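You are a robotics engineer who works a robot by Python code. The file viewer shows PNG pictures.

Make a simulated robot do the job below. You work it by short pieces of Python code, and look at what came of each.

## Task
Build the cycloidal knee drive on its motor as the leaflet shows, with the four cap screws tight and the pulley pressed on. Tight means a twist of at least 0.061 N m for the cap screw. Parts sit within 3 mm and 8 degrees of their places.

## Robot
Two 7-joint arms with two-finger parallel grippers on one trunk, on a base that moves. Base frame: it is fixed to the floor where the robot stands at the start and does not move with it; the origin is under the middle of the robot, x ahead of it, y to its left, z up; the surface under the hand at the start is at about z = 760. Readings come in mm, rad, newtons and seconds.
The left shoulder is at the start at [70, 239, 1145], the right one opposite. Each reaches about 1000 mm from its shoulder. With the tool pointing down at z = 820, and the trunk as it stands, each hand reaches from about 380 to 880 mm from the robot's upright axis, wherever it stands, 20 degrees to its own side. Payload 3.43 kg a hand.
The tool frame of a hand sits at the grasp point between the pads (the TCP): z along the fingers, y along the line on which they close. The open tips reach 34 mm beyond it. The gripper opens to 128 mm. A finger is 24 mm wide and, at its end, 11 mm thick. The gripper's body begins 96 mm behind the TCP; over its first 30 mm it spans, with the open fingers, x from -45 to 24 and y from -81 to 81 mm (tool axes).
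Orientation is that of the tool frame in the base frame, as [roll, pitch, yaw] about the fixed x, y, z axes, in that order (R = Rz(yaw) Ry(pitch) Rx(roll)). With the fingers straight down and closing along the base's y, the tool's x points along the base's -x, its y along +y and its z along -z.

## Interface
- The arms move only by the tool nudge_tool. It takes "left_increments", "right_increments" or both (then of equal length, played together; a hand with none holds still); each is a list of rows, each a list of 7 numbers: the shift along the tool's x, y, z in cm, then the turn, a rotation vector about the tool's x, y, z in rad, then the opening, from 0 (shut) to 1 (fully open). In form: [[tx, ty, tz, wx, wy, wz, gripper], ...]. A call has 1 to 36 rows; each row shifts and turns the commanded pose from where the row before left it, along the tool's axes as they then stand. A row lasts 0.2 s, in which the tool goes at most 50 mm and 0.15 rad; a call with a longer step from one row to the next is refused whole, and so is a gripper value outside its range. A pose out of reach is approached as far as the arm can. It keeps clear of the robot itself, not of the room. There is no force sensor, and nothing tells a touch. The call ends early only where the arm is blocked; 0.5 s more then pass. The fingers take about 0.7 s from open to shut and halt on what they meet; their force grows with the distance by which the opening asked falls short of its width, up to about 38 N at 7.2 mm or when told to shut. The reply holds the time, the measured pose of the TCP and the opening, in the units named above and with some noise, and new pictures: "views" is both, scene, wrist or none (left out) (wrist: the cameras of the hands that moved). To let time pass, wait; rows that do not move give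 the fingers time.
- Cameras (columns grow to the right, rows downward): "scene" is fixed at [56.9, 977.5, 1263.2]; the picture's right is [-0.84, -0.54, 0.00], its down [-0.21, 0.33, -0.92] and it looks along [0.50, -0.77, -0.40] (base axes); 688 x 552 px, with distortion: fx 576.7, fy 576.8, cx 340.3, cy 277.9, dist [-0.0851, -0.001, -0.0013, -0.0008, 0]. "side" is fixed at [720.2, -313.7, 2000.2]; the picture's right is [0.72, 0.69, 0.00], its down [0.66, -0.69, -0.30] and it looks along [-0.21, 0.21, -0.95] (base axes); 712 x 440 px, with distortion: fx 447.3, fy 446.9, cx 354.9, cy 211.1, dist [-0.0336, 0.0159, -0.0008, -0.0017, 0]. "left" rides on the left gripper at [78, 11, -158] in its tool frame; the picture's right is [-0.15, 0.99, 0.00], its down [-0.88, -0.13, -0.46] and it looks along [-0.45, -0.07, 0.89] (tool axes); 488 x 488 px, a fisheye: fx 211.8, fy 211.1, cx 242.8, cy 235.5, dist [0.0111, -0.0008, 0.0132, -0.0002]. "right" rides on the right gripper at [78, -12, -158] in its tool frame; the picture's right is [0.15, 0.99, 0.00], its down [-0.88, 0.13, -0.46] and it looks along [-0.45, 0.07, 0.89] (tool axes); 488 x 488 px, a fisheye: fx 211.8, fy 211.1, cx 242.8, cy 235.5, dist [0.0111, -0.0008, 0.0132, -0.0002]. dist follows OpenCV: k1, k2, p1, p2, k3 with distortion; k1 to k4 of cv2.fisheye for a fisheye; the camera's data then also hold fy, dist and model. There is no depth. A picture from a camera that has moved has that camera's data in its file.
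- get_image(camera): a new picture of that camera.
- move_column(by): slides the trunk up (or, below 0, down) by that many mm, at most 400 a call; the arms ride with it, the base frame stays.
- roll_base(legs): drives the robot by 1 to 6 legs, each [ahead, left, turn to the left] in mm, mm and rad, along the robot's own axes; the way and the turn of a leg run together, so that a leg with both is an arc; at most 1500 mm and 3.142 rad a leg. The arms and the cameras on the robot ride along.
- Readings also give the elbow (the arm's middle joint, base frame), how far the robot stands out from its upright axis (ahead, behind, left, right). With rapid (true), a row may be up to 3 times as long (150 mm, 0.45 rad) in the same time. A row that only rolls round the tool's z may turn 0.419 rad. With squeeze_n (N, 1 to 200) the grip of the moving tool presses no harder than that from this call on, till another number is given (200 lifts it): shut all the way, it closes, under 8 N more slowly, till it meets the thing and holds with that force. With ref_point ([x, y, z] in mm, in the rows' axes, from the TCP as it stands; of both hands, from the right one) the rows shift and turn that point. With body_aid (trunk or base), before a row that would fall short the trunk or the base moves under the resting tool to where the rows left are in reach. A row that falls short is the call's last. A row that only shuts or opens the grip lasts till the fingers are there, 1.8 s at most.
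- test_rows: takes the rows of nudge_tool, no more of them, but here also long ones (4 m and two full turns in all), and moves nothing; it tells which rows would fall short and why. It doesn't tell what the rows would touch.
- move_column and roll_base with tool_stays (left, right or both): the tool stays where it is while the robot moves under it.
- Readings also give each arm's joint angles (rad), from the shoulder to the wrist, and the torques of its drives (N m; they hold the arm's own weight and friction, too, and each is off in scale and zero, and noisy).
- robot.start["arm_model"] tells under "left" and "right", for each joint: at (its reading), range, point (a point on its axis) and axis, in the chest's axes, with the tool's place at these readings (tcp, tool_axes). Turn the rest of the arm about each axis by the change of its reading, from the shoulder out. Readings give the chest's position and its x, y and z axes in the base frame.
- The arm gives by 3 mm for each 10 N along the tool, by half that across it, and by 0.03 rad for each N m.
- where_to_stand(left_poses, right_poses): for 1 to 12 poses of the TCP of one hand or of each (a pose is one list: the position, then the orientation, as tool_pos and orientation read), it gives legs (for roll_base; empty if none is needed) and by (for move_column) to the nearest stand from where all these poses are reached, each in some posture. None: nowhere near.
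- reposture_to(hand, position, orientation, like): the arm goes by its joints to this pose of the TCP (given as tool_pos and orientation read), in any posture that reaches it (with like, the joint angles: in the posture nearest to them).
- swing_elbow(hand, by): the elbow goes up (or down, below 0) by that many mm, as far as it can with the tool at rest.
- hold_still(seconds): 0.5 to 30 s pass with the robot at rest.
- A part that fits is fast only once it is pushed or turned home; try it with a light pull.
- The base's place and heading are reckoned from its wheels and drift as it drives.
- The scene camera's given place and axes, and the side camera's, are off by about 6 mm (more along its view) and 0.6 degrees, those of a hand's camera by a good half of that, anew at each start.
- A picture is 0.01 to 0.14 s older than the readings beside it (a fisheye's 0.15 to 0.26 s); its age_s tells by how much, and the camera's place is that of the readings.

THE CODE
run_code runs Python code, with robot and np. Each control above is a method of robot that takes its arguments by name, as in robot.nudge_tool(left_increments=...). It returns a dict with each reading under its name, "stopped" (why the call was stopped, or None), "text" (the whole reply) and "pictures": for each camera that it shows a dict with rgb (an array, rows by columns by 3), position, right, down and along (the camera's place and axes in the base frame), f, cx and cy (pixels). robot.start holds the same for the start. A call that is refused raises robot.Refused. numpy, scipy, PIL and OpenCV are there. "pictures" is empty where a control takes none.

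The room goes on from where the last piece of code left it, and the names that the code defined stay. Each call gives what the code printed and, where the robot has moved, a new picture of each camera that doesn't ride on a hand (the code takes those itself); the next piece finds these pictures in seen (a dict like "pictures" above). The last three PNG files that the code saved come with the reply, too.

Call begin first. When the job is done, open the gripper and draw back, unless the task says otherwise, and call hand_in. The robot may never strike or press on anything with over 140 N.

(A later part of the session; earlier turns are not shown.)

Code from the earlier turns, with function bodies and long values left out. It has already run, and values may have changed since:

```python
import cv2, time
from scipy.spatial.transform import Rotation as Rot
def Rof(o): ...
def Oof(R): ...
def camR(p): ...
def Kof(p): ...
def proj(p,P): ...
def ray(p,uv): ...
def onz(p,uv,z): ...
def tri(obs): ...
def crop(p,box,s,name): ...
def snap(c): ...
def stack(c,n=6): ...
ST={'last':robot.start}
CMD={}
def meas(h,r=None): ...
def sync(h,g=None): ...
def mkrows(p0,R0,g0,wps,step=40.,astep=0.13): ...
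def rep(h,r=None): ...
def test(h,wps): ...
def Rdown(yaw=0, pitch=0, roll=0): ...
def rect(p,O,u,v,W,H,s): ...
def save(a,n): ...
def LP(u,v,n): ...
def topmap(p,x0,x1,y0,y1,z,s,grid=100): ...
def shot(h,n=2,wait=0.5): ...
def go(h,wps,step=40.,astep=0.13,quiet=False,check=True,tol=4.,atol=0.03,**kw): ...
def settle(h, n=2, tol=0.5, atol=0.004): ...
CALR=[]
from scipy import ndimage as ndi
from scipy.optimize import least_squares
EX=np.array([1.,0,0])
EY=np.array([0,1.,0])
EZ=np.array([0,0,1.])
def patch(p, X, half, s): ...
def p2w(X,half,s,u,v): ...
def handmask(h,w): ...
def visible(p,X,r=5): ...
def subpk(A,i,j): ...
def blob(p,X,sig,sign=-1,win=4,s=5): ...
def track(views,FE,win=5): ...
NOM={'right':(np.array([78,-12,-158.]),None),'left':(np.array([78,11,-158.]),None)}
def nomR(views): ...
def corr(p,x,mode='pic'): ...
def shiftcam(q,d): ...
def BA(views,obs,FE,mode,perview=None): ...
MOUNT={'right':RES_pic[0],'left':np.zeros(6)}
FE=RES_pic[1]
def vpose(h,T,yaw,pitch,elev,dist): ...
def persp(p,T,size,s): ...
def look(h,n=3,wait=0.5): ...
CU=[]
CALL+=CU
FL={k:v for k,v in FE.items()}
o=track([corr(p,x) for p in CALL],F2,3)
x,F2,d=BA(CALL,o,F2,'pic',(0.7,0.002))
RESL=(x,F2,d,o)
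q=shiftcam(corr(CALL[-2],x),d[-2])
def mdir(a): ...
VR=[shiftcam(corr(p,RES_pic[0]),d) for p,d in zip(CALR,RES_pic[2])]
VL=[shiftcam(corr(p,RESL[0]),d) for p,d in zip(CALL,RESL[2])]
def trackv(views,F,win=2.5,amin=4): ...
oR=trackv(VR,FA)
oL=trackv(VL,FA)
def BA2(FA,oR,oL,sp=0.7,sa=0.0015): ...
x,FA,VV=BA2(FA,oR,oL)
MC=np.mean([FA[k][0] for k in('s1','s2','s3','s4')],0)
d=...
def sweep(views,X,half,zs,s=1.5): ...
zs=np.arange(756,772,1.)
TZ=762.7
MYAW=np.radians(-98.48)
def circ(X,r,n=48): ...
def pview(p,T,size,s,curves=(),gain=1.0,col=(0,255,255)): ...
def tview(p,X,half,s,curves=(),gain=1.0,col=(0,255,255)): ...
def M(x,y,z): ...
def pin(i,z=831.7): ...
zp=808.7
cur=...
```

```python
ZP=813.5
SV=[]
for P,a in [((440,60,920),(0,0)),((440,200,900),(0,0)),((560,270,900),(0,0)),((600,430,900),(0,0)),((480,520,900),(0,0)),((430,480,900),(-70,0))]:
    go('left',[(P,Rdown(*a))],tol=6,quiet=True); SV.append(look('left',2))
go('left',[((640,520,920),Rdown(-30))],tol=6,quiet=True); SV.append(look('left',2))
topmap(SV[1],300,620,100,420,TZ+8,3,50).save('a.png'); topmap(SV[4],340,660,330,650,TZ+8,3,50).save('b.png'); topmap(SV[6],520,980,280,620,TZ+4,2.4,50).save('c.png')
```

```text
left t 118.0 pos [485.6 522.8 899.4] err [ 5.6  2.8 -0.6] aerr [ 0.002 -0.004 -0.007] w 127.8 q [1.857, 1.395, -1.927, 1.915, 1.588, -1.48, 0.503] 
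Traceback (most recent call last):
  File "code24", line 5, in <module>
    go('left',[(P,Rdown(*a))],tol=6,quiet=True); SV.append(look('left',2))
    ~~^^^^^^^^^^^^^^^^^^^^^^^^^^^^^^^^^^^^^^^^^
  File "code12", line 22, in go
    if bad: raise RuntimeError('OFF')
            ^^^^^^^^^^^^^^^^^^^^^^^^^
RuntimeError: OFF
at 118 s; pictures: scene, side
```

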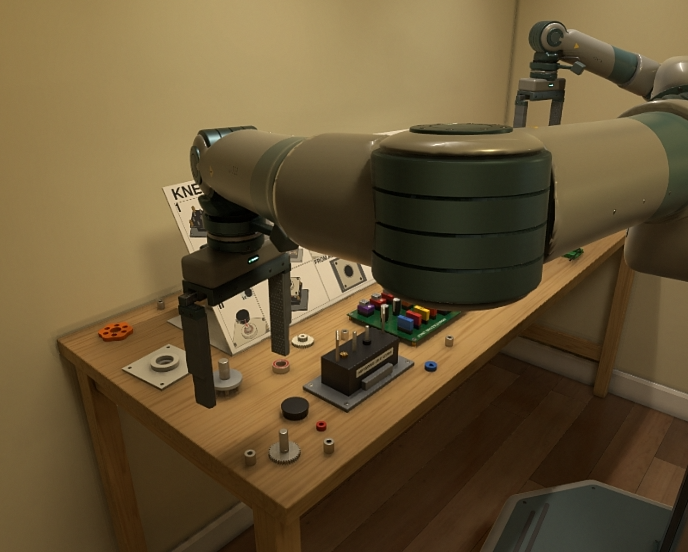

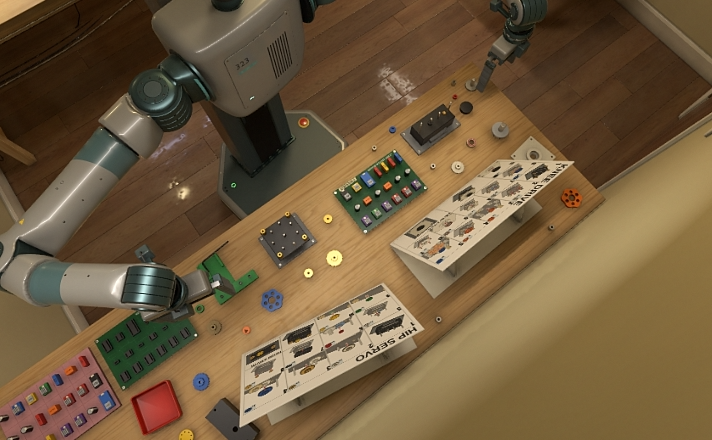

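```python
def fly(h,wps,**kw):
    kw.setdefault('tol',10); kw.setdefault('quiet',True)
    go(h,wps,**kw); settle(h,1,1.5,0.008)
settle('left',1); SV.append(look('left',2))
fly('left',[((430,480,900),Rdown(-70))]); SV.append(look('left',2))
fly('left',[((640,520,920),Rdown(-30))]); SV.append(look('left',2))
topmap(SV[1],300,620,100,420,TZ+8,3,50).save('a.png'); topmap(SV[4],340,660,330,650,TZ+8,3,50).save('b.png'); topmap(SV[6],520,980,280,620,TZ+4,2.4,50).save('c.png')
```

```text
at 125 s; pictures: scene, side, a.png, b.png, c.png
```

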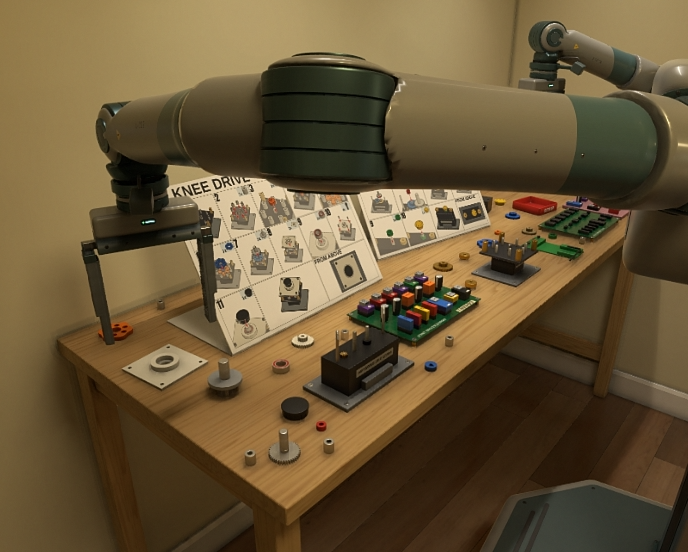

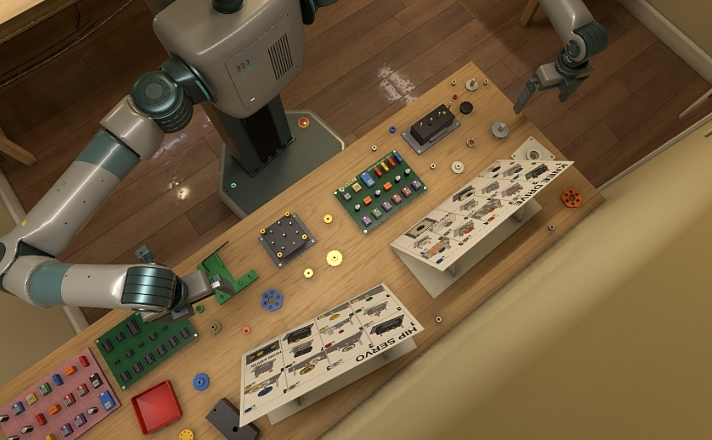

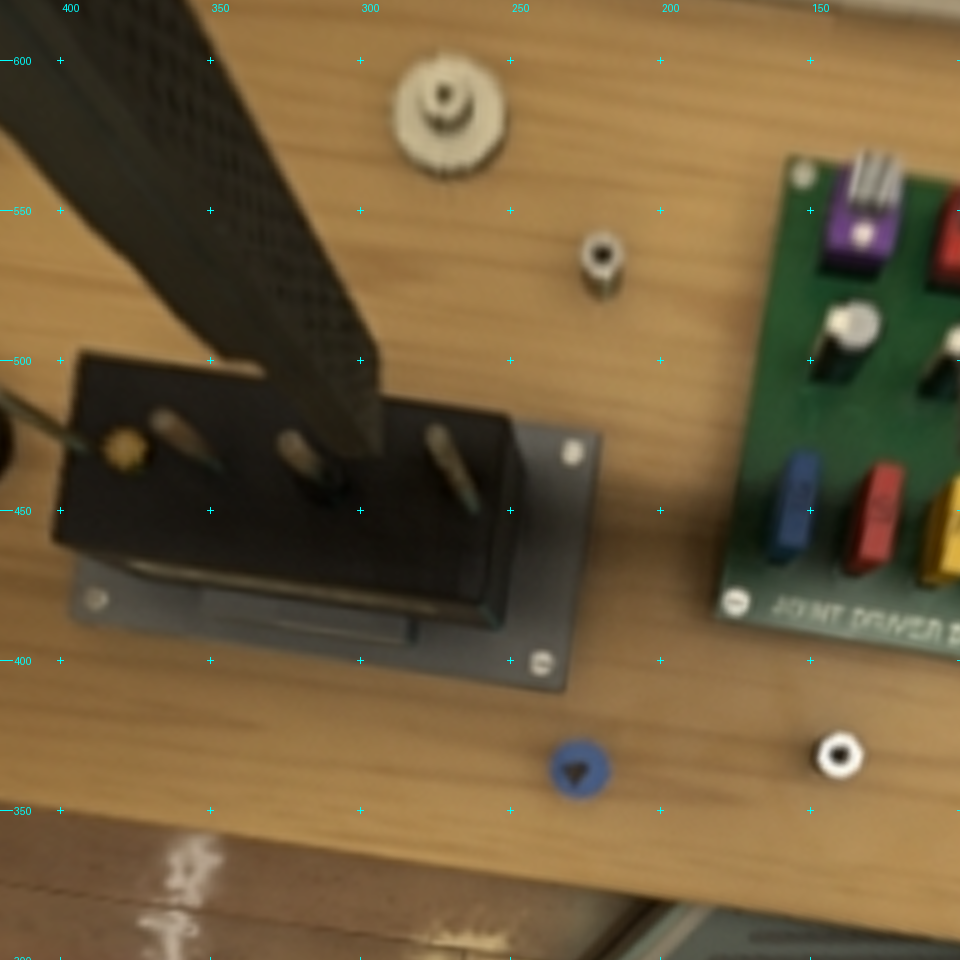

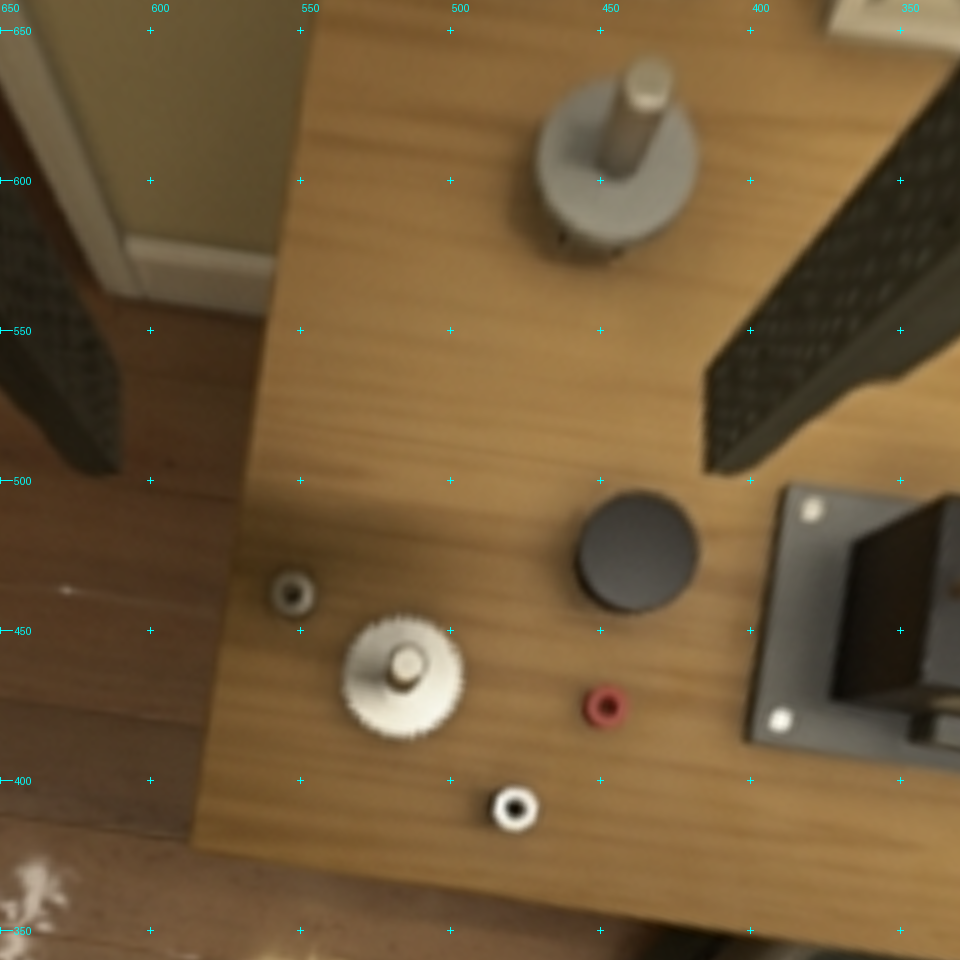

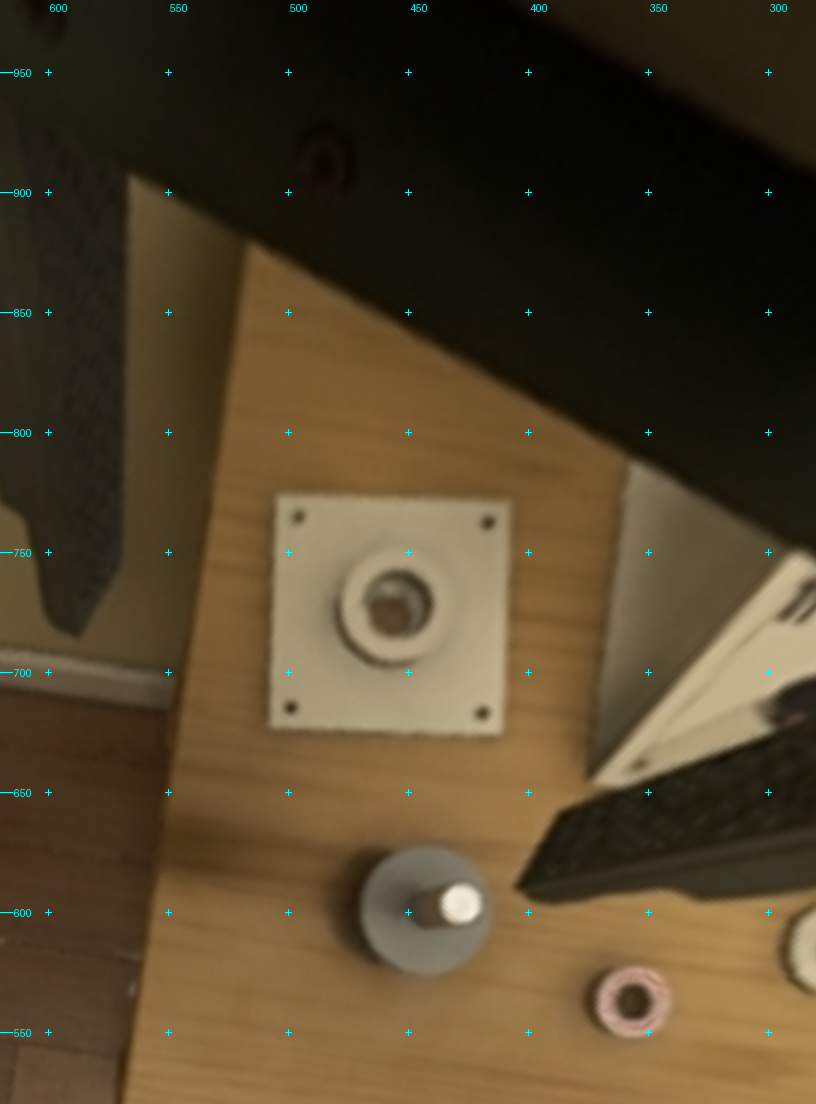

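```python
fly('left',[((540,470,880),Rdown(-8))])
FG=[]
for g in(1.0,0.6,0.3,0.11,0.0):
    go('left',[(None,None,g)],check=False,quiet=True,tol=6); FG.append(look('left',2)); print(FG[-1]['w'])
go('left',[(None,None,0.4)],check=False,quiet=True,tol=6)
C2T={}
for h,V in(('left',CALL),('right',CALR)):
    qs=[corr(p,MOUNT[h]) for p in V]
    C2T[h]=(np.mean([q['R'].T@(q['position']-q['P']) for q in qs],0),Rot.from_matrix([q['R'].T@camR(q) for q in qs]).mean().as_matrix()); print(h,C2T[h][0])
def toolcam(p):
    q=dict(p); t,R=C2T[p['h']]; q['position']=t; q['right'],q['down'],q['along']=R.T; return q
def vtcp(p):
    t,R=C2T[p['h']]; Rt=camR(p)@R.T; return p['position']-Rt@t,Rt
def fingerview(p,s=5,half=(85,45),z=34):
    q=toolcam(p); a=rect(q,np.array([half[1],-half[0],z]),EY,-EX,2*half[0],2*half[1],s).copy()
    for sg in(1,-1):
        w=p['w']/2
        for c in([[12,sg*w,34],[-12,sg*w,34],[-12,sg*w,-20]],[[12,sg*(w+11),34],[12,sg*w,34],[12,sg*w,-20]]):
            c=np.array(c,float)-q['position']; c=q['position']+c*((z-q['position'][2])/c[:,2])[:,None]
            pts=np.c_[(c[:,1]+half[0])*s-.5,(half[1]-c[:,0])*s-.5]; cv2.polylines(a,[np.round(pts*16).astype(np.int32)],False,(0,255,255),1,cv2.LINE_AA,4)
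    return a
save(np.vstack([fingerview(FG[0],8,(85,25)),fingerview(FG[1],8,(85,25)),np.hstack([fingerview(FG[i],8,(85/3+.01,25)) for i in(2,3,4)]+[np.zeros((400,1,3),np.uint8)])[:,:1360]]),'a.png')
ROL={'A':(368,141),'B':(533,219),'C':(391,478),'D':(462,552)}
for k,xy in ROL.items():
    F={k:(np.array([*xy,TZ+15]),2.0,-1)}
    for it in range(2):
        o=track(SV+FG[:1],F,4); o=[((SV+FG)[i],uv) for _,i,uv,a in o if a>4 and -(ray((SV+FG)[i],uv)[0][2])>0.7]
        X,res=tri(o); F={k:(X,2.0,-1)}
    print(k,X,len(o),np.round(np.hypot(*np.array(res).T),1))
```

```text
127.8
77.2
38.0
14.3
0.0
left [  81.372   13.628 -159.614]
right [  74.729  -11.367 -159.382]
A [367.568 140.286 776.327] 3 [0.4 1.  0.6]
B [532.022 218.416 776.459] 3 [0.5 0.6 0.5]
C [390.679 479.639 775.477] 7 [0.3 0.6 1.1 0.5 0.5 0.1 1.1]
D [461.158 552.723 775.261] 6 [0.5 1.1 0.7 0.3 0.2 0.8]
at 133 s; pictures: scene, side, a.png
```

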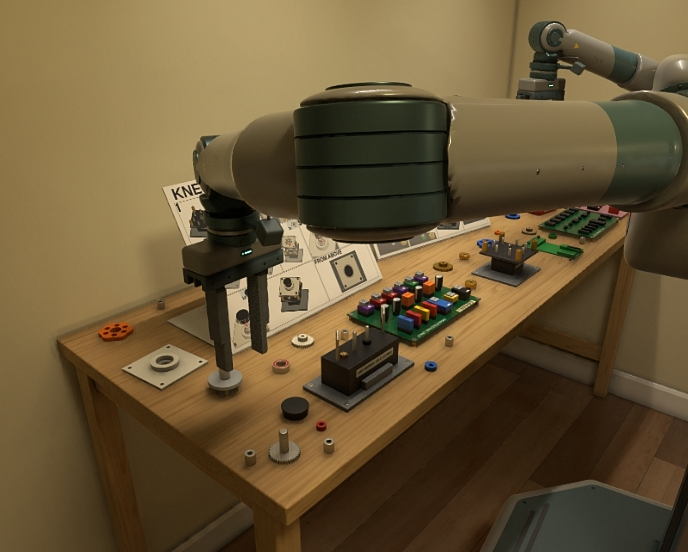

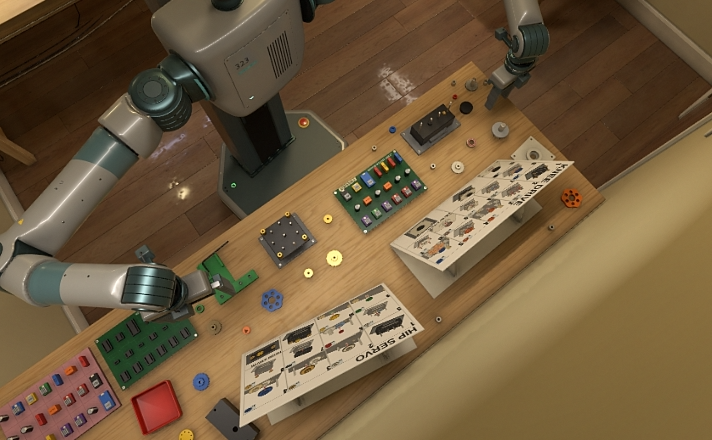

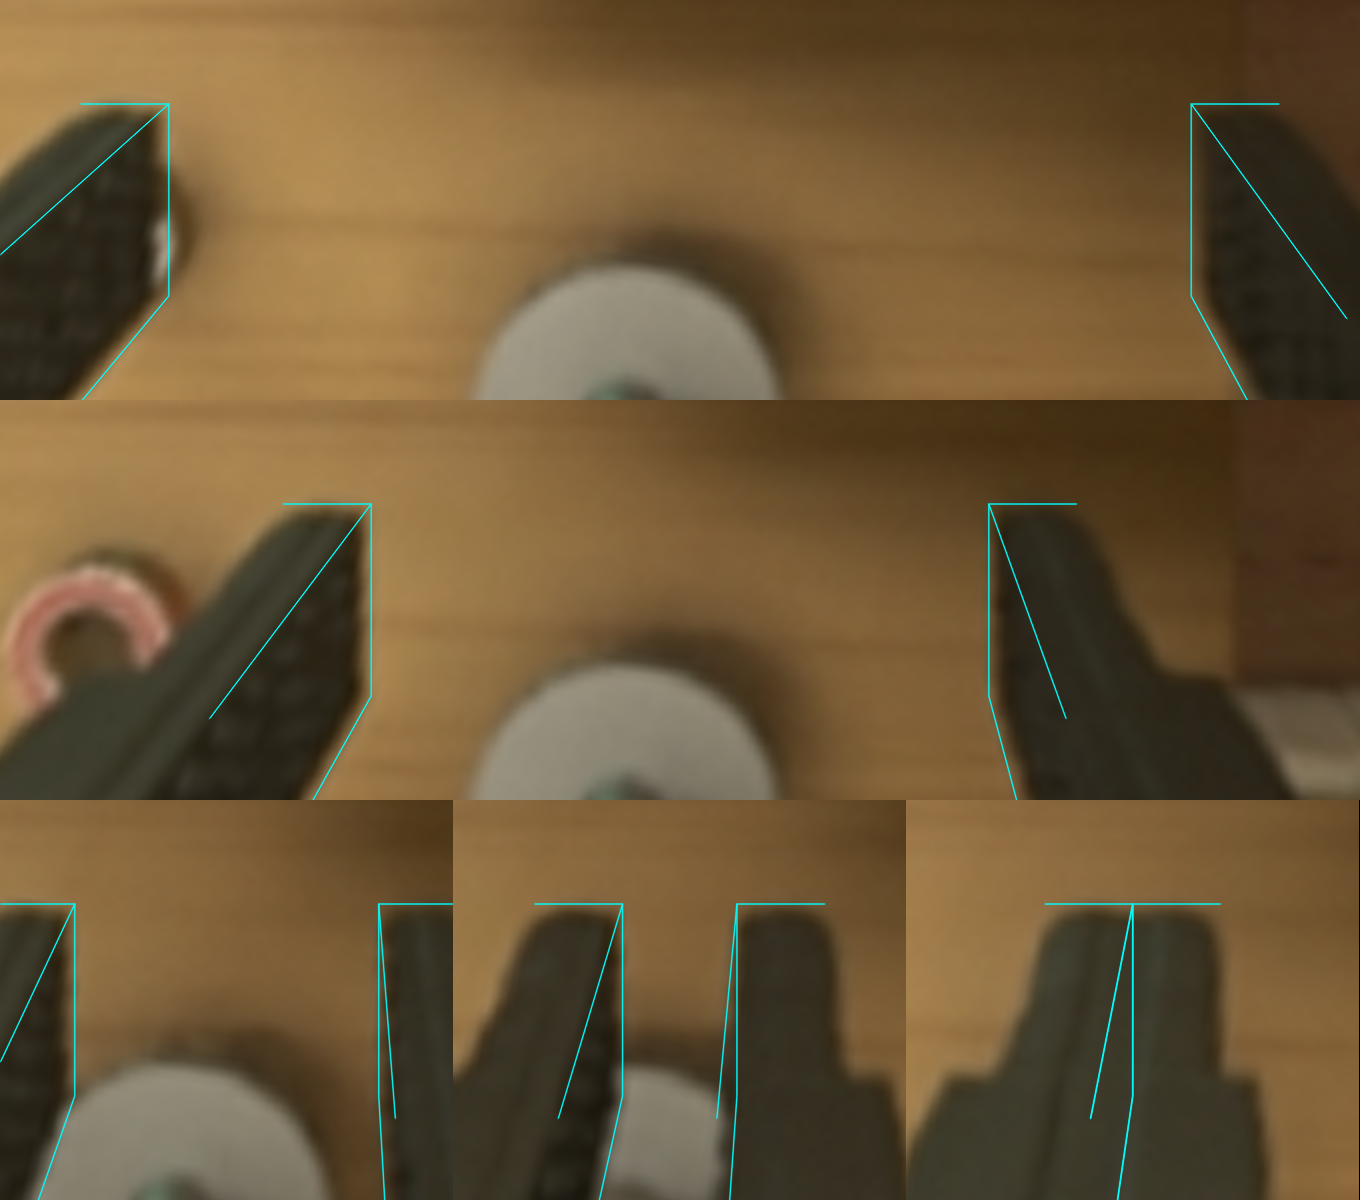

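```python
def step(h,dp=(0,0,0),dyaw=0,g=None,n=1,drot=None,**kw):
    p,R,g0=CMD[h]; R1=Rot.from_euler('z',dyaw,degrees=True).as_matrix()@R
    if drot is not None: R1=Rot.from_rotvec(drot).as_matrix()@R1
    d=np.array(dp,float); st=max(np.linalg.norm(d)/n,1e-3)*1.0001
    rows,p1,R1,g1=mkrows(p,R,g0,[(p+d,R1,g)],min(st,45),0.13)
    r=robot.nudge_tool(**{h+'_increments':rows},**kw); ST['last']=r; CMD[h]=[p1,R1,g1]
    extra=[l for l in r['text'].split('\n') if ('short' in l or 'stopped' in l or 'blocked' in l or 'back' in l)]
    if r['stopped'] or extra: print(extra); rep(h); sync(h); raise RuntimeError('STOPPED')
    return r
fly('left',[((530,490,815),Rdown(-8),0.0)],step=25)
for i in range(16):
    r=step('left',(0,0,-3 if i<4 else -1))
    q=look('left',1,0); P,R=vtcp(q)
    print(CMD['left'][0][2].round(1),meas('left')[0],P.round(1),r['left_joint torques'])
    if meas('left')[0][2]-CMD['left'][0][2]>3.2: break
step('left',(0,0,40),n=3)
```

```text
812.0 [530.1 487.8 811.7] [531.5 486.9 810. ] [12.55, -1.61, 6.55, -1.97, -0.19, 0.06, 0.06]
809.0 [530.9 486.2 810.3] [530.5 487.3 809.1] [12.82, -3.02, 7.24, -2.27, -0.15, 0.17, -0.03]
806.0 [530.6 486.4 805.4] [530.3 486.6 805.6] [13.0, -1.13, 7.69, -1.5, -0.17, -0.04, 0.01]
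803.0 [530.  486.4 801.7] [530.7 487.2 800.4] [13.52, -1.18, 7.43, -0.79, -0.06, 0.0, 0.06]
802.0 [530.2 486.4 802.2] [530.9 487.3 800.9] [13.17, -1.44, 6.79, -1.35, -0.11, 0.07, -0.01]
801.0 [530.9 487.4 801.5] [532.1 487.2 801.3] [12.66, -0.6, 7.14, -1.35, -0.08, 0.06, -0.02]
800.0 [529.7 487.4 799.7] [531.4 487.4 798.6] [13.02, -2.15, 6.83, -1.95, -0.2, 0.05, -0.02]
799.0 [531.2 487.4 799.2] [531.1 488.6 799.2] [12.86, -2.51, 6.79, -1.27, -0.11, 0.05, -0.04]
798.0 [530.7 487.8 798.6] [530.5 486.5 797.3] [13.03, -1.67, 7.31, -1.27, -0.19, 0.08, 0.03]
797.0 [530.3 486.3 795.8] [530.7 487.8 796.5] [13.24, -2.26, 7.16, -1.59, -0.05, -0.02, -0.06]
796.0 [530.8 487.7 796.3] [531.3 489.4 794.8] [12.56, -0.53, 6.41, -1.52, -0.18, 0.11, -0.14]
795.0 [530.  488.  793.9] [530.6 488.  794.5] [12.04, -1.85, 7.17, -2.61, -0.01, 0.0, -0.1]
794.0 [530.  488.  793.9] [530.6 488.  794.5] [12.45, -2.28, 7.02, -1.05, -0.2, 0.12, 0.06]
793.0 [530.  487.9 793.9] [530.2 488.2 792.3] [12.14, -2.53, 6.63, -1.72, -0.14, 0.78, 0.06]
792.0 [530.  487.9 793.9] [530.2 488.3 792.3] [11.48, -3.21, 6.4, -1.08, 0.0, 0.85, 0.06]
791.0 [530.  487.9 793.9] [530.2 488.1 792.3] [10.23, -3.33, 5.81, -1.31, 0.23, 1.0, 0.07]
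at 144 s; pictures: scene, side
```

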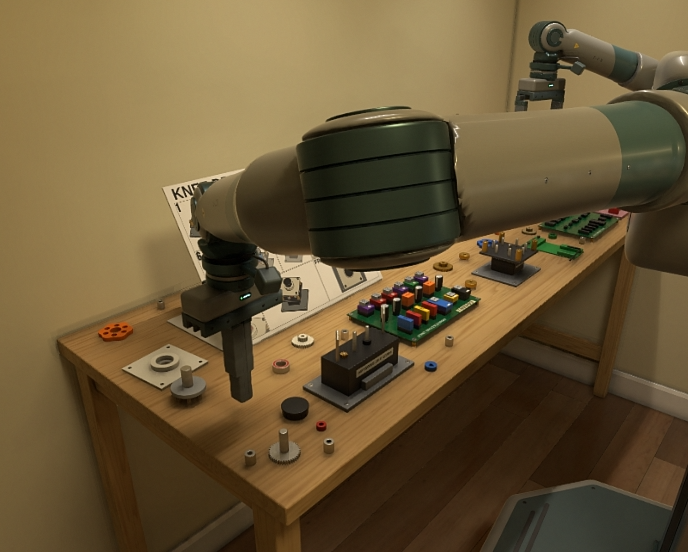

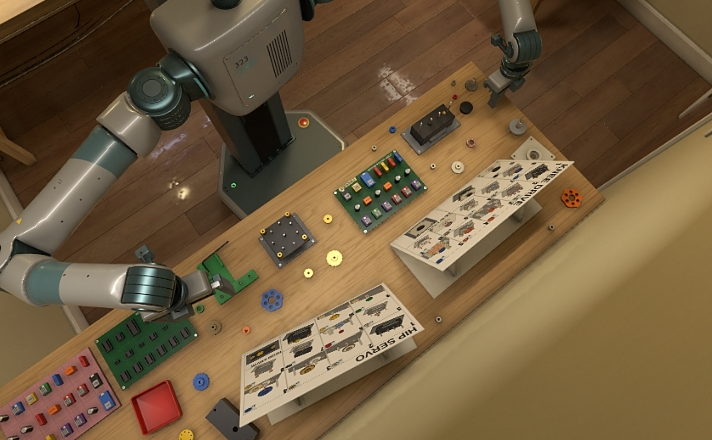

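```python
print(onz(seen['scene'],[(225,380),(187,388)],780), onz(seen['side'],[(501,130),(518,127)],780))
fly('left',[((550,500,900),Rdown(-8),1.0)])
p=look('left',2)
W=np.hstack([np.array(topmap(v,480,700,360,580,TZ+18,2.2,50)) for v in(FG[-1],q,p)]); save(W,'a.png')
```

```text
[[600.838 456.635 780.   ]
 [632.998 503.684 780.   ]] [[596.957 455.797 780.   ]
 [628.218 500.412 780.   ]]
at 147 s; pictures: scene, side, a.png
```

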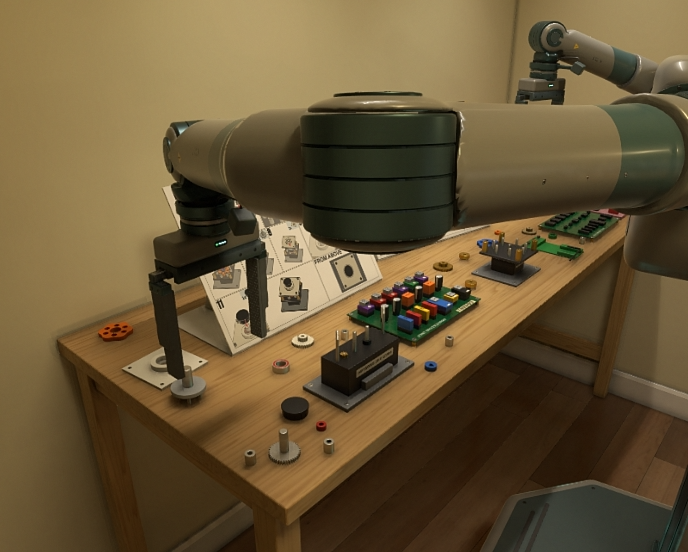

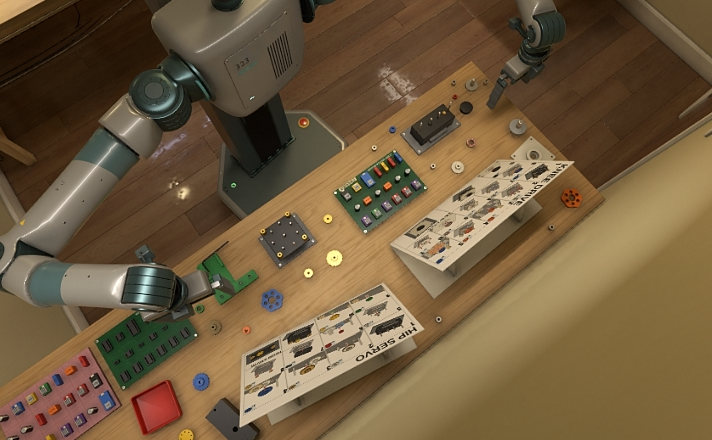

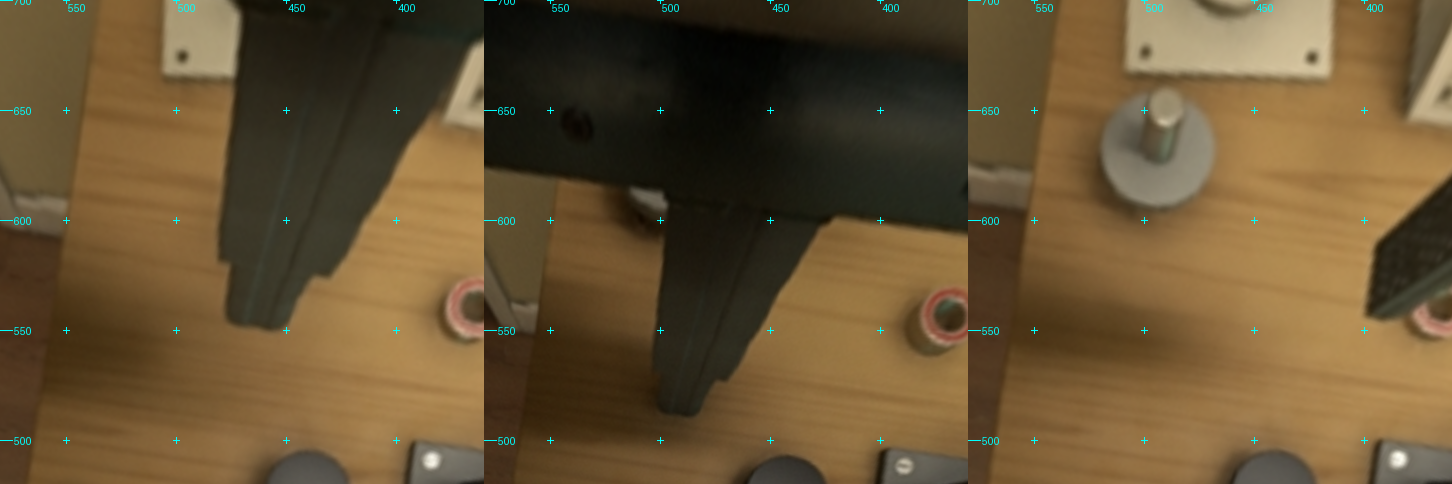

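```python
C2T['left'][0][2]=-156.8
BODY={'left':[(0,335),(92,300),(160,296),(335,274),(385,265),(488,270),(488,488),(0,488)],'right':[(0,300),(68,255),(150,268),(330,284),(390,286),(488,310),(488,488),(0,488)]}
def getmask(p):
    if 'mask' in p: return p['mask']
    m=np.zeros((488,488),np.uint8); cv2.circle(m,(243,235),236,1,-1); cv2.fillPoly(m,[np.array(BODY[p['h']],np.int32)],0)
    q=toolcam(p); w=p['w']/2
    for sg in(1,-1):
        for (z0,z1,t) in((-10,35,11.5),(-100,-8,17)):
            pts=[[x,sg*y,z] for x in(-13,0,13) for y in(w-1,w+t+1) for z in np.linspace(z0,z1,6)]
            cv2.fillConvexPoly(m,cv2.convexHull(np.round(proj(q,pts)).astype(np.int32)),0)
    for (c,r,h0,h1) in HELD.get(p['h'],[]):
        pts=np.vstack([circ([c[0],c[1],z],r+1,16) for z in(h0,h1)]); cv2.fillConvexPoly(m,cv2.convexHull(np.round(proj(q,pts)).astype(np.int32)),0)
    p['mask']=m; return m
HELD={}
def visible(p,X,r=5):
    uv=proj(p,np.array(X)+np.array([[0,0,0],[r,0,0],[-r,0,0],[0,r,0],[0,-r,0],[.7*r,.7*r,0],[-.7*r,.7*r,0],[.7*r,-.7*r,0],[-.7*r,-.7*r,0]])); u=np.round(uv).astype(int)
    if (u<0).any() or (u>487).any(): return False
    return bool(getmask(p)[u[:,1],u[:,0]].all())
REG={k:FA[k] for k in FA}
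for i in range(7): REG['p%d'%i]=(pin(i),1.7,1)
def reg(p,F=None,win=3.,sp=1.0,sa=0.0015,verbose=False,d0=None):
    F=F or REG; q=p if d0 is None else shiftcam(p,d0); getmask(p); q['mask']=p['mask']
    for it in range(2):
        ob=[]
        for k,(X,sig,sg) in F.items():
            if not visible(q,X,5): continue
            dd=X-q['position']; el=-dd[2]/np.linalg.norm(dd)
            if el<(0.85 if k[0]=='p' else 0.6): continue
            W,a,ok=blob(q,X,sig,sg,win if it==0 else 1.5)
            if ok and a>(9 if k[0]=='p' else 3): ob.append((k,X,proj(q,W)[0]))
        if len(ob)<2: print('reg: few features',[o[0] for o in ob]); return None
        X=np.array([o[1] for o in ob]); U=np.array([o[2] for o in ob])
        s=least_squares(lambda d:np.r_[((proj(shiftcam(p,d),X)-U)/0.15).ravel(),d[:3]/sp,d[3:]/sa],np.zeros(6) if d0 is None else d0,loss='soft_l1',f_scale=1.5,x_scale=[1,1,1,.003,.003,.003])
        q=shiftcam(p,s.x)
    q['d']=s.x; q['rms']=(s.fun[:-6]*.15).std(); q['nf']=len(ob)
    if verbose: print('reg',s.x[:3],s.x[3:]*1e3,'rms',round(q['rms'],2),[o[0] for o in ob])
    return q
def clearance(c,yaw,w,obst):
    # fingers about point c, hand yaw (deg), opening w; obst: (x,y,r)
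    R=Rdown(yaw); out=1e9
    for x,y,r in obst:
        d=np.array([x-c[0],y-c[1],0]); a=abs(d@R[:,0]); b=abs(d@R[:,1])
        out=min(out,np.hypot(max(a-12,0),max(w/2-b,b-w/2-11,0))-r)
    return out
POSTS=[M(a*39.7,b*39.7,836.8) for a,b in((1,1),(-1,1),(-1,-1),(1,-1))]
done=[]
for i in(1,6,3,4,0,2,5):
    ob=[(X[0],X[1],6.3) for X in POSTS]+[(*pin(j)[:2],7.6 if j in done else 3) for j in range(7) if j!=i]+[(MC[0],MC[1],6)]
    ys=np.arange(-180,0,2); cl=[clearance(pin(i),y,19,ob) for y in ys]; print(i,ys[np.argmax(cl)],round(max(cl),1)); done.append(i)
fly('left',[((430,250,920),Rdown(-10)),((368,140,850),Rdown(-20),0.3)])
p=look('left',2); save(np.hstack([tview(p,[367.6,140.3,777],15,15,[circ([367.6,140.3,777],7.5),circ([367.6,140.3,TZ],7.5)]),cv2.resize(p['rgb']*(0.5+0.5*getmask(p)[...,None]),(450,450)).astype(np.uint8)]),'a.png')
```

```text
1 -66 6.4
6 -132 6.6
3 -160 7.1
4 -38 7.0
0 -8 8.3
2 -86 8.3
5 -112 8.2
at 151 s; pictures: scene, side, a.png
```

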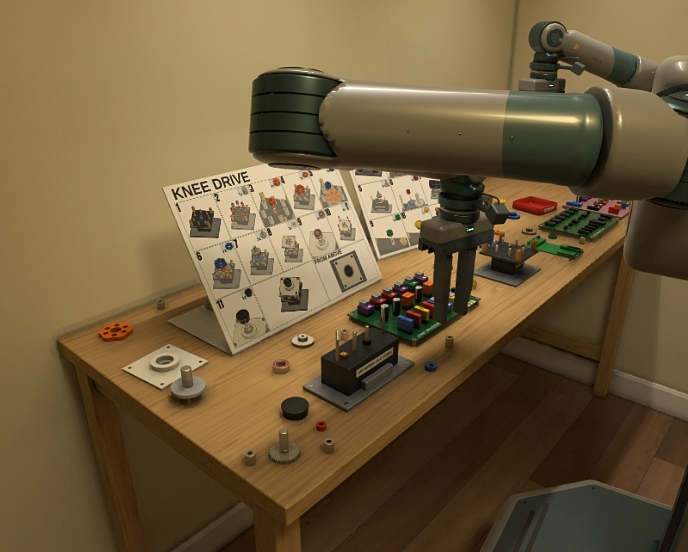

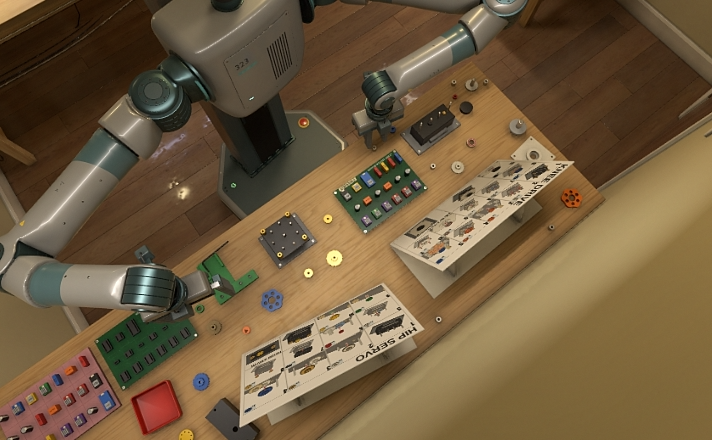

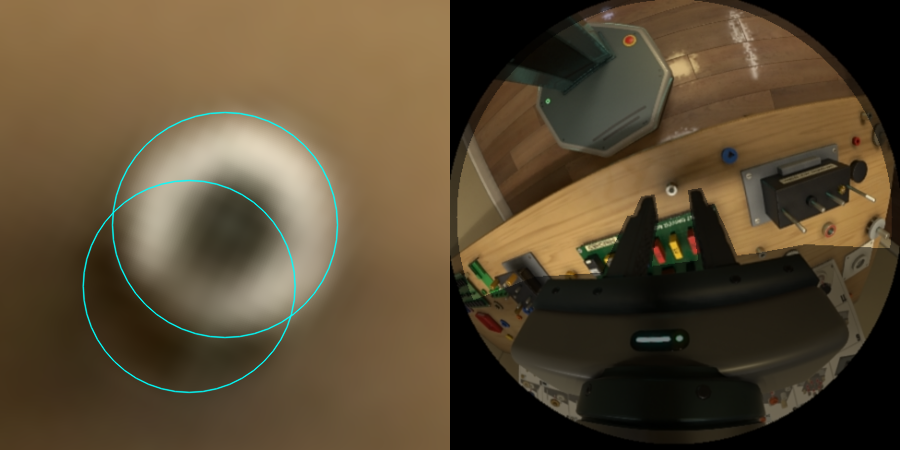

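```python
RH=14.5
def toolpt(p,X):
    P,R=vtcp(p); return R.T@(np.array(X)-P)
def findroller(p,xy,win=6,z=None):
    X=np.array([xy[0],xy[1],TZ+RH-0.5 if z is None else z])
    W,a,ok=blob(p,X,2.0,-1,win); W,a,ok=blob(p,W,2.0,-1,2)
    return W,a
def pick_roller(h,xy,yaw,tip=6,op=0.25):
    p=look(h,2); W,a=findroller(p,xy); P,R=vtcp(p); print('seen',W,round(a,1),'tcp',P); assert a>4
    tgt=np.array([W[0],W[1],TZ+tip+34]); d=tgt-P
    step(h,(d[0],d[1],0),g=op); step(h,(0,0,d[2]+4),n=4)
    p=look(h,2); W,a=findroller(p,W,3); P,R=vtcp(p); print('seen',W,round(a,1),'tcp',P); assert a>4
    d=np.array([W[0],W[1],TZ+tip+34])-P; assert np.linalg.norm(d)<9
    step(h,d); r=step(h,g=0.0,squeeze_n=20)
    p=look(h,3,0.8); W,a=findroller(p,W,3); c=toolpt(p,W); print('width',p['w'],'in tool',c,round(a,1),'tcp',vtcp(p)[0],meas(h)[0])
    return p,c
p,c=pick_roller('left',(367.6,140.3),-20)
def hview(p,c,half=16,s=14,curves=(),gain=1.):
    q=toolcam(p); c=np.array(c,float); a=rect(q,c+np.array([half,-half,0]),EY,-EX,2*half,2*half,s); a=(255*np.clip(a/255.*gain,0,1)).astype(np.uint8).copy()
    for k in curves:
        k=np.array(k,float)-q['position']; k=q['position']+k*((c[2]-q['position'][2])/k[:,2])[:,None]
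        pts=np.c_[(k[:,1]-c[1]+half)*s-.5,(c[0]+half-k[:,0])*s-.5]; cv2.polylines(a,[np.round(pts*16).astype(np.int32)],False,(0,255,255),1,cv2.LINE_AA,4)
    return a
step('left',(0,0,30),n=3); p2=look('left',3)
cv=[circ(c,7.3),circ(c,3.3),circ(c+EZ*14,7.3)]
save(np.hstack([hview(p,c,curves=cv,gain=1.5),hview(p2,c,gain=1.5)]),'a.png'); print(p2['w'])
```

```text
seen [368.216 140.081 776.7  ] 25.9 tcp [369.873 140.825 851.048]
seen [368.493 140.822 776.7  ] 7.3 tcp [368.669 141.313 806.74 ]
width 12.9 in tool [-1.278  0.605 26.939] 3.2 tcp [367.822 140.532 803.631] [367.1 139.9 801. ]
12.9
at 158 s; pictures: scene, side, a.png
```

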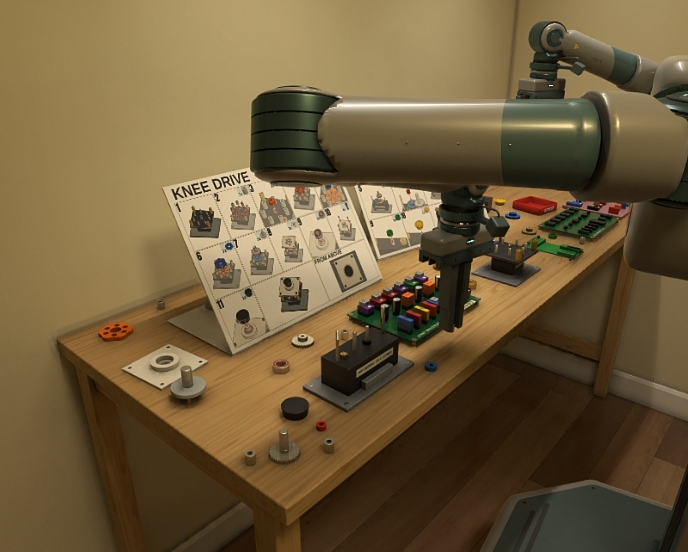

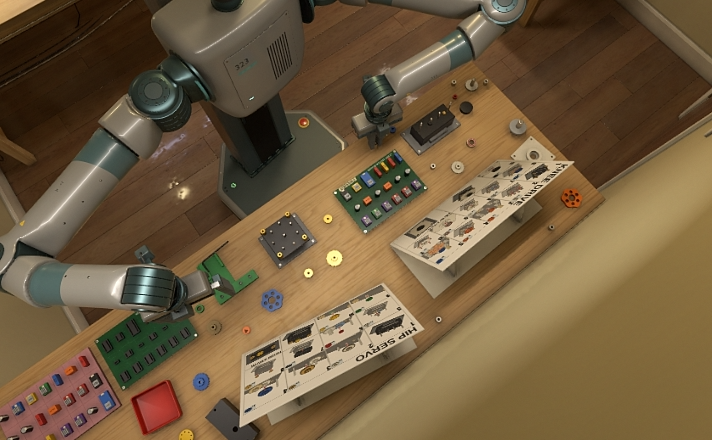

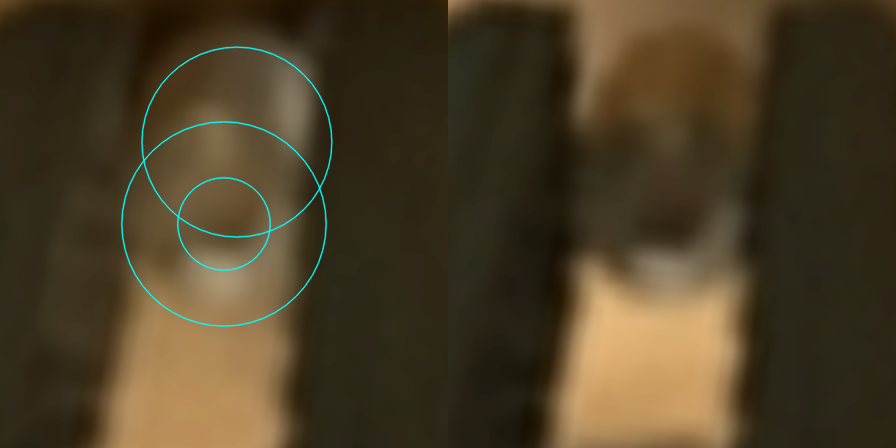

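```python
def sample(p,P):
    uv=proj(p,P); g=p['rgb'].astype(np.float32)
    return np.stack([ndi.map_coordinates(g[...,c],[uv[:,1],uv[:,0]],order=3) for c in range(3)],1)
def rim(p,x0,z,R,sg,y0=0.,win=3.,span=0.45):
    # centre x of a circle (radius R at tool z) from its rim on the side sg (+1 toward the camera)
    q=toolcam(p); xs=np.arange(-win,win+.01,.1); an=np.linspace(-span,span,9)
    P=np.array([[x0+x+sg*R*np.cos(a),y0+R*np.sin(a),z] for x in xs for a in an])
    v=sample(q,P).reshape(len(xs),len(an),3).mean(1); g=np.linalg.norm(ndi.gaussian_filter1d(v,2,axis=0,order=1),axis=1)
    i=g[2:-2].argmax()+2; return x0+xs[i],g[i]*10
def inhand(p,zt,H,R,x0=0):
    a=rim(p,x0,zt,R,-1); b=rim(p,x0,zt+H,R,1); print('rims',np.round(a,2),np.round(b,2)); return np.array([(a[0]+b[0])/2,0,zt+H])
zt=toolpt(p,[368,140,TZ+14])[2]; cb=inhand(p2,zt,14,7.0); print(cb)
HELD['left']=[((cb[0],0),7,zt,zt+14)]
def partpos(q,c):
    P,R=vtcp(q); return P+R@c
def hover(h,T,c,yaw,R=None,lift=None):
    R=Rdown(yaw) if R is None else R
    P=np.array(T)-R@c; p0=CMD[h][0]; zz=max(P[2]+25,p0[2],905) if lift is None else lift
    fly(h,[((p0[0],p0[1],zz),None),((P[0],P[1],zz),R)]); go(h,[(P,R)],step=20,quiet=True,tol=6)
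def servo(h,T,c,tol=0.3,n=6,gain=0.8,F=None,ztol=1.0,verbose=True,d0=None):
    for i in range(n):
        p=look(h,2,0.5); q=reg(p,F,d0=d0); X=partpos(q,c); e=np.array(T)-X; tilt=vtcp(q)[1][:2,2]
        if verbose: print(' servo e',e.round(2),'d',q['d'][:3].round(1),'nf',q['nf'],'rms',round(q['rms'],2),'tilt',(tilt*1e3).round(0))
        if (np.hypot(e[0],e[1])<tol and abs(e[2])<ztol) or i==n-1: break
        assert np.linalg.norm(e)<8
        step(h,e*gain)
    return q,e
T=pin(1,831.7+4)
hover('left',T+EZ*6,cb,-66)
q,e=servo('left',T,cb,n=8,tol=0.15)
save(tview(q,M(0,0,831.7),60,7,[circ(pin(i),2) for i in range(7)]+[circ(X,2.5) for X in POSTS]+[circ(partpos(q,cb),7)],1.5),'a.png')
```

```text
rims [ 0.1  30.09] [ 0.5  16.47]
[ 0.3    0.    40.931]
 servo e [-0.7   1.25 -8.54] d [ 0.8 -0.6  1.1] nf 11 rms 0.15 tilt [-3.  6.]
Traceback (most recent call last):
  File "code31", line 31, in <module>
    q,e=servo('left',T,cb,n=8,tol=0.15)
        ~~~~~^^^^^^^^^^^^^^^^^^^^^^^^^^
  File "code31", line 26, in servo
    assert np.linalg.norm(e)<8
           ^^^^^^^^^^^^^^^^^^^
AssertionError
at 163 s; pictures: scene, side
```

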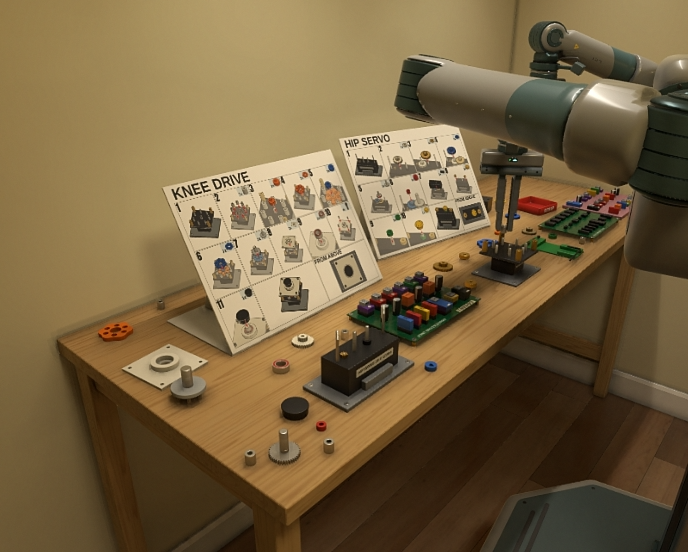

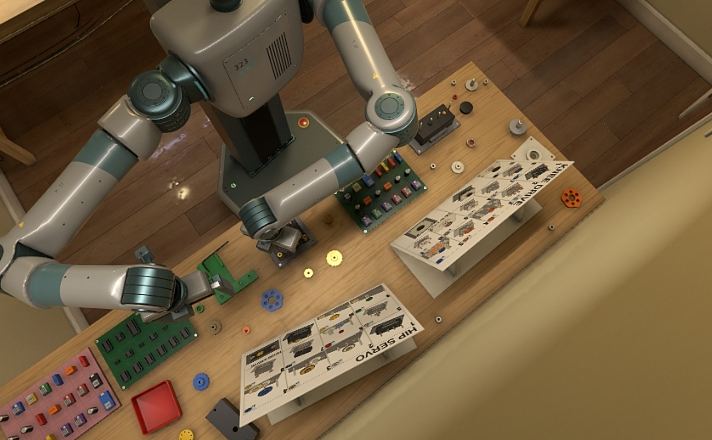

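```python
def servo(h,T,c,tol=0.3,n=6,gain=0.8,F=None,ztol=1.0,verbose=True,d0=None):
    for i in range(n):
        p=look(h,2,0.5); q=reg(p,F,d0=d0); X=partpos(q,c); e=np.array(T)-X; tilt=vtcp(q)[1][:2,2]
        if verbose: print(' servo e',e.round(2),'d',q['d'][:3].round(1),'nf',q['nf'],'rms',round(q['rms'],2),'tilt',(tilt*1e3).round(0))
        if (np.hypot(e[0],e[1])<tol and abs(e[2])<ztol) or i==n-1: break
        assert np.linalg.norm(e[:2])<8 and abs(e[2])<16
        step(h,e*(gain if np.linalg.norm(e)<2 else 1))
    return q,e
q,e=servo('left',T,cb,n=8,tol=0.15)
save(tview(q,M(0,0,831.7),60,7,[circ(pin(i),2) for i in range(7)]+[circ(X,2.5) for X in POSTS]+[circ(partpos(q,cb),7)],1.5),'a.png')
```

```text
servo e [-1.12  1.32 -8.92] d [ 1.1 -0.6  1.5] nf 12 rms 0.25 tilt [-2.  7.]
 servo e [-0.29 -0.17  0.41] d [-0.2 -0.7  0.3] nf 10 rms 0.22 tilt [-2.  7.]
 servo e [-0.38 -0.21  0.04] d [-0.1 -0.7  0.7] nf 12 rms 0.22 tilt [-2.  8.]
 servo e [-0.34 -0.18  0.12] d [-0.2 -0.7  0.6] nf 12 rms 0.2 tilt [-2.  8.]
 servo e [0.07 0.34 0.06] d [ 1.2 -1.   2.7] nf 12 rms 0.24 tilt [-1.  7.]
 servo e [0.08 0.35 0.15] d [ 1.2 -1.1  2.6] nf 12 rms 0.25 tilt [-1.  8.]
 servo e [ 0.24 -0.35 -0.95] d [ 0.6 -0.6  1.5] nf 11 rms 0.24 tilt [-2.  7.]
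 servo e [ 0.89 -0.15  0.38] d [ 1.  -1.2  0.6] nf 11 rms 0.17 tilt [-3.  5.]
at 171 s; pictures: scene, side, a.png
```

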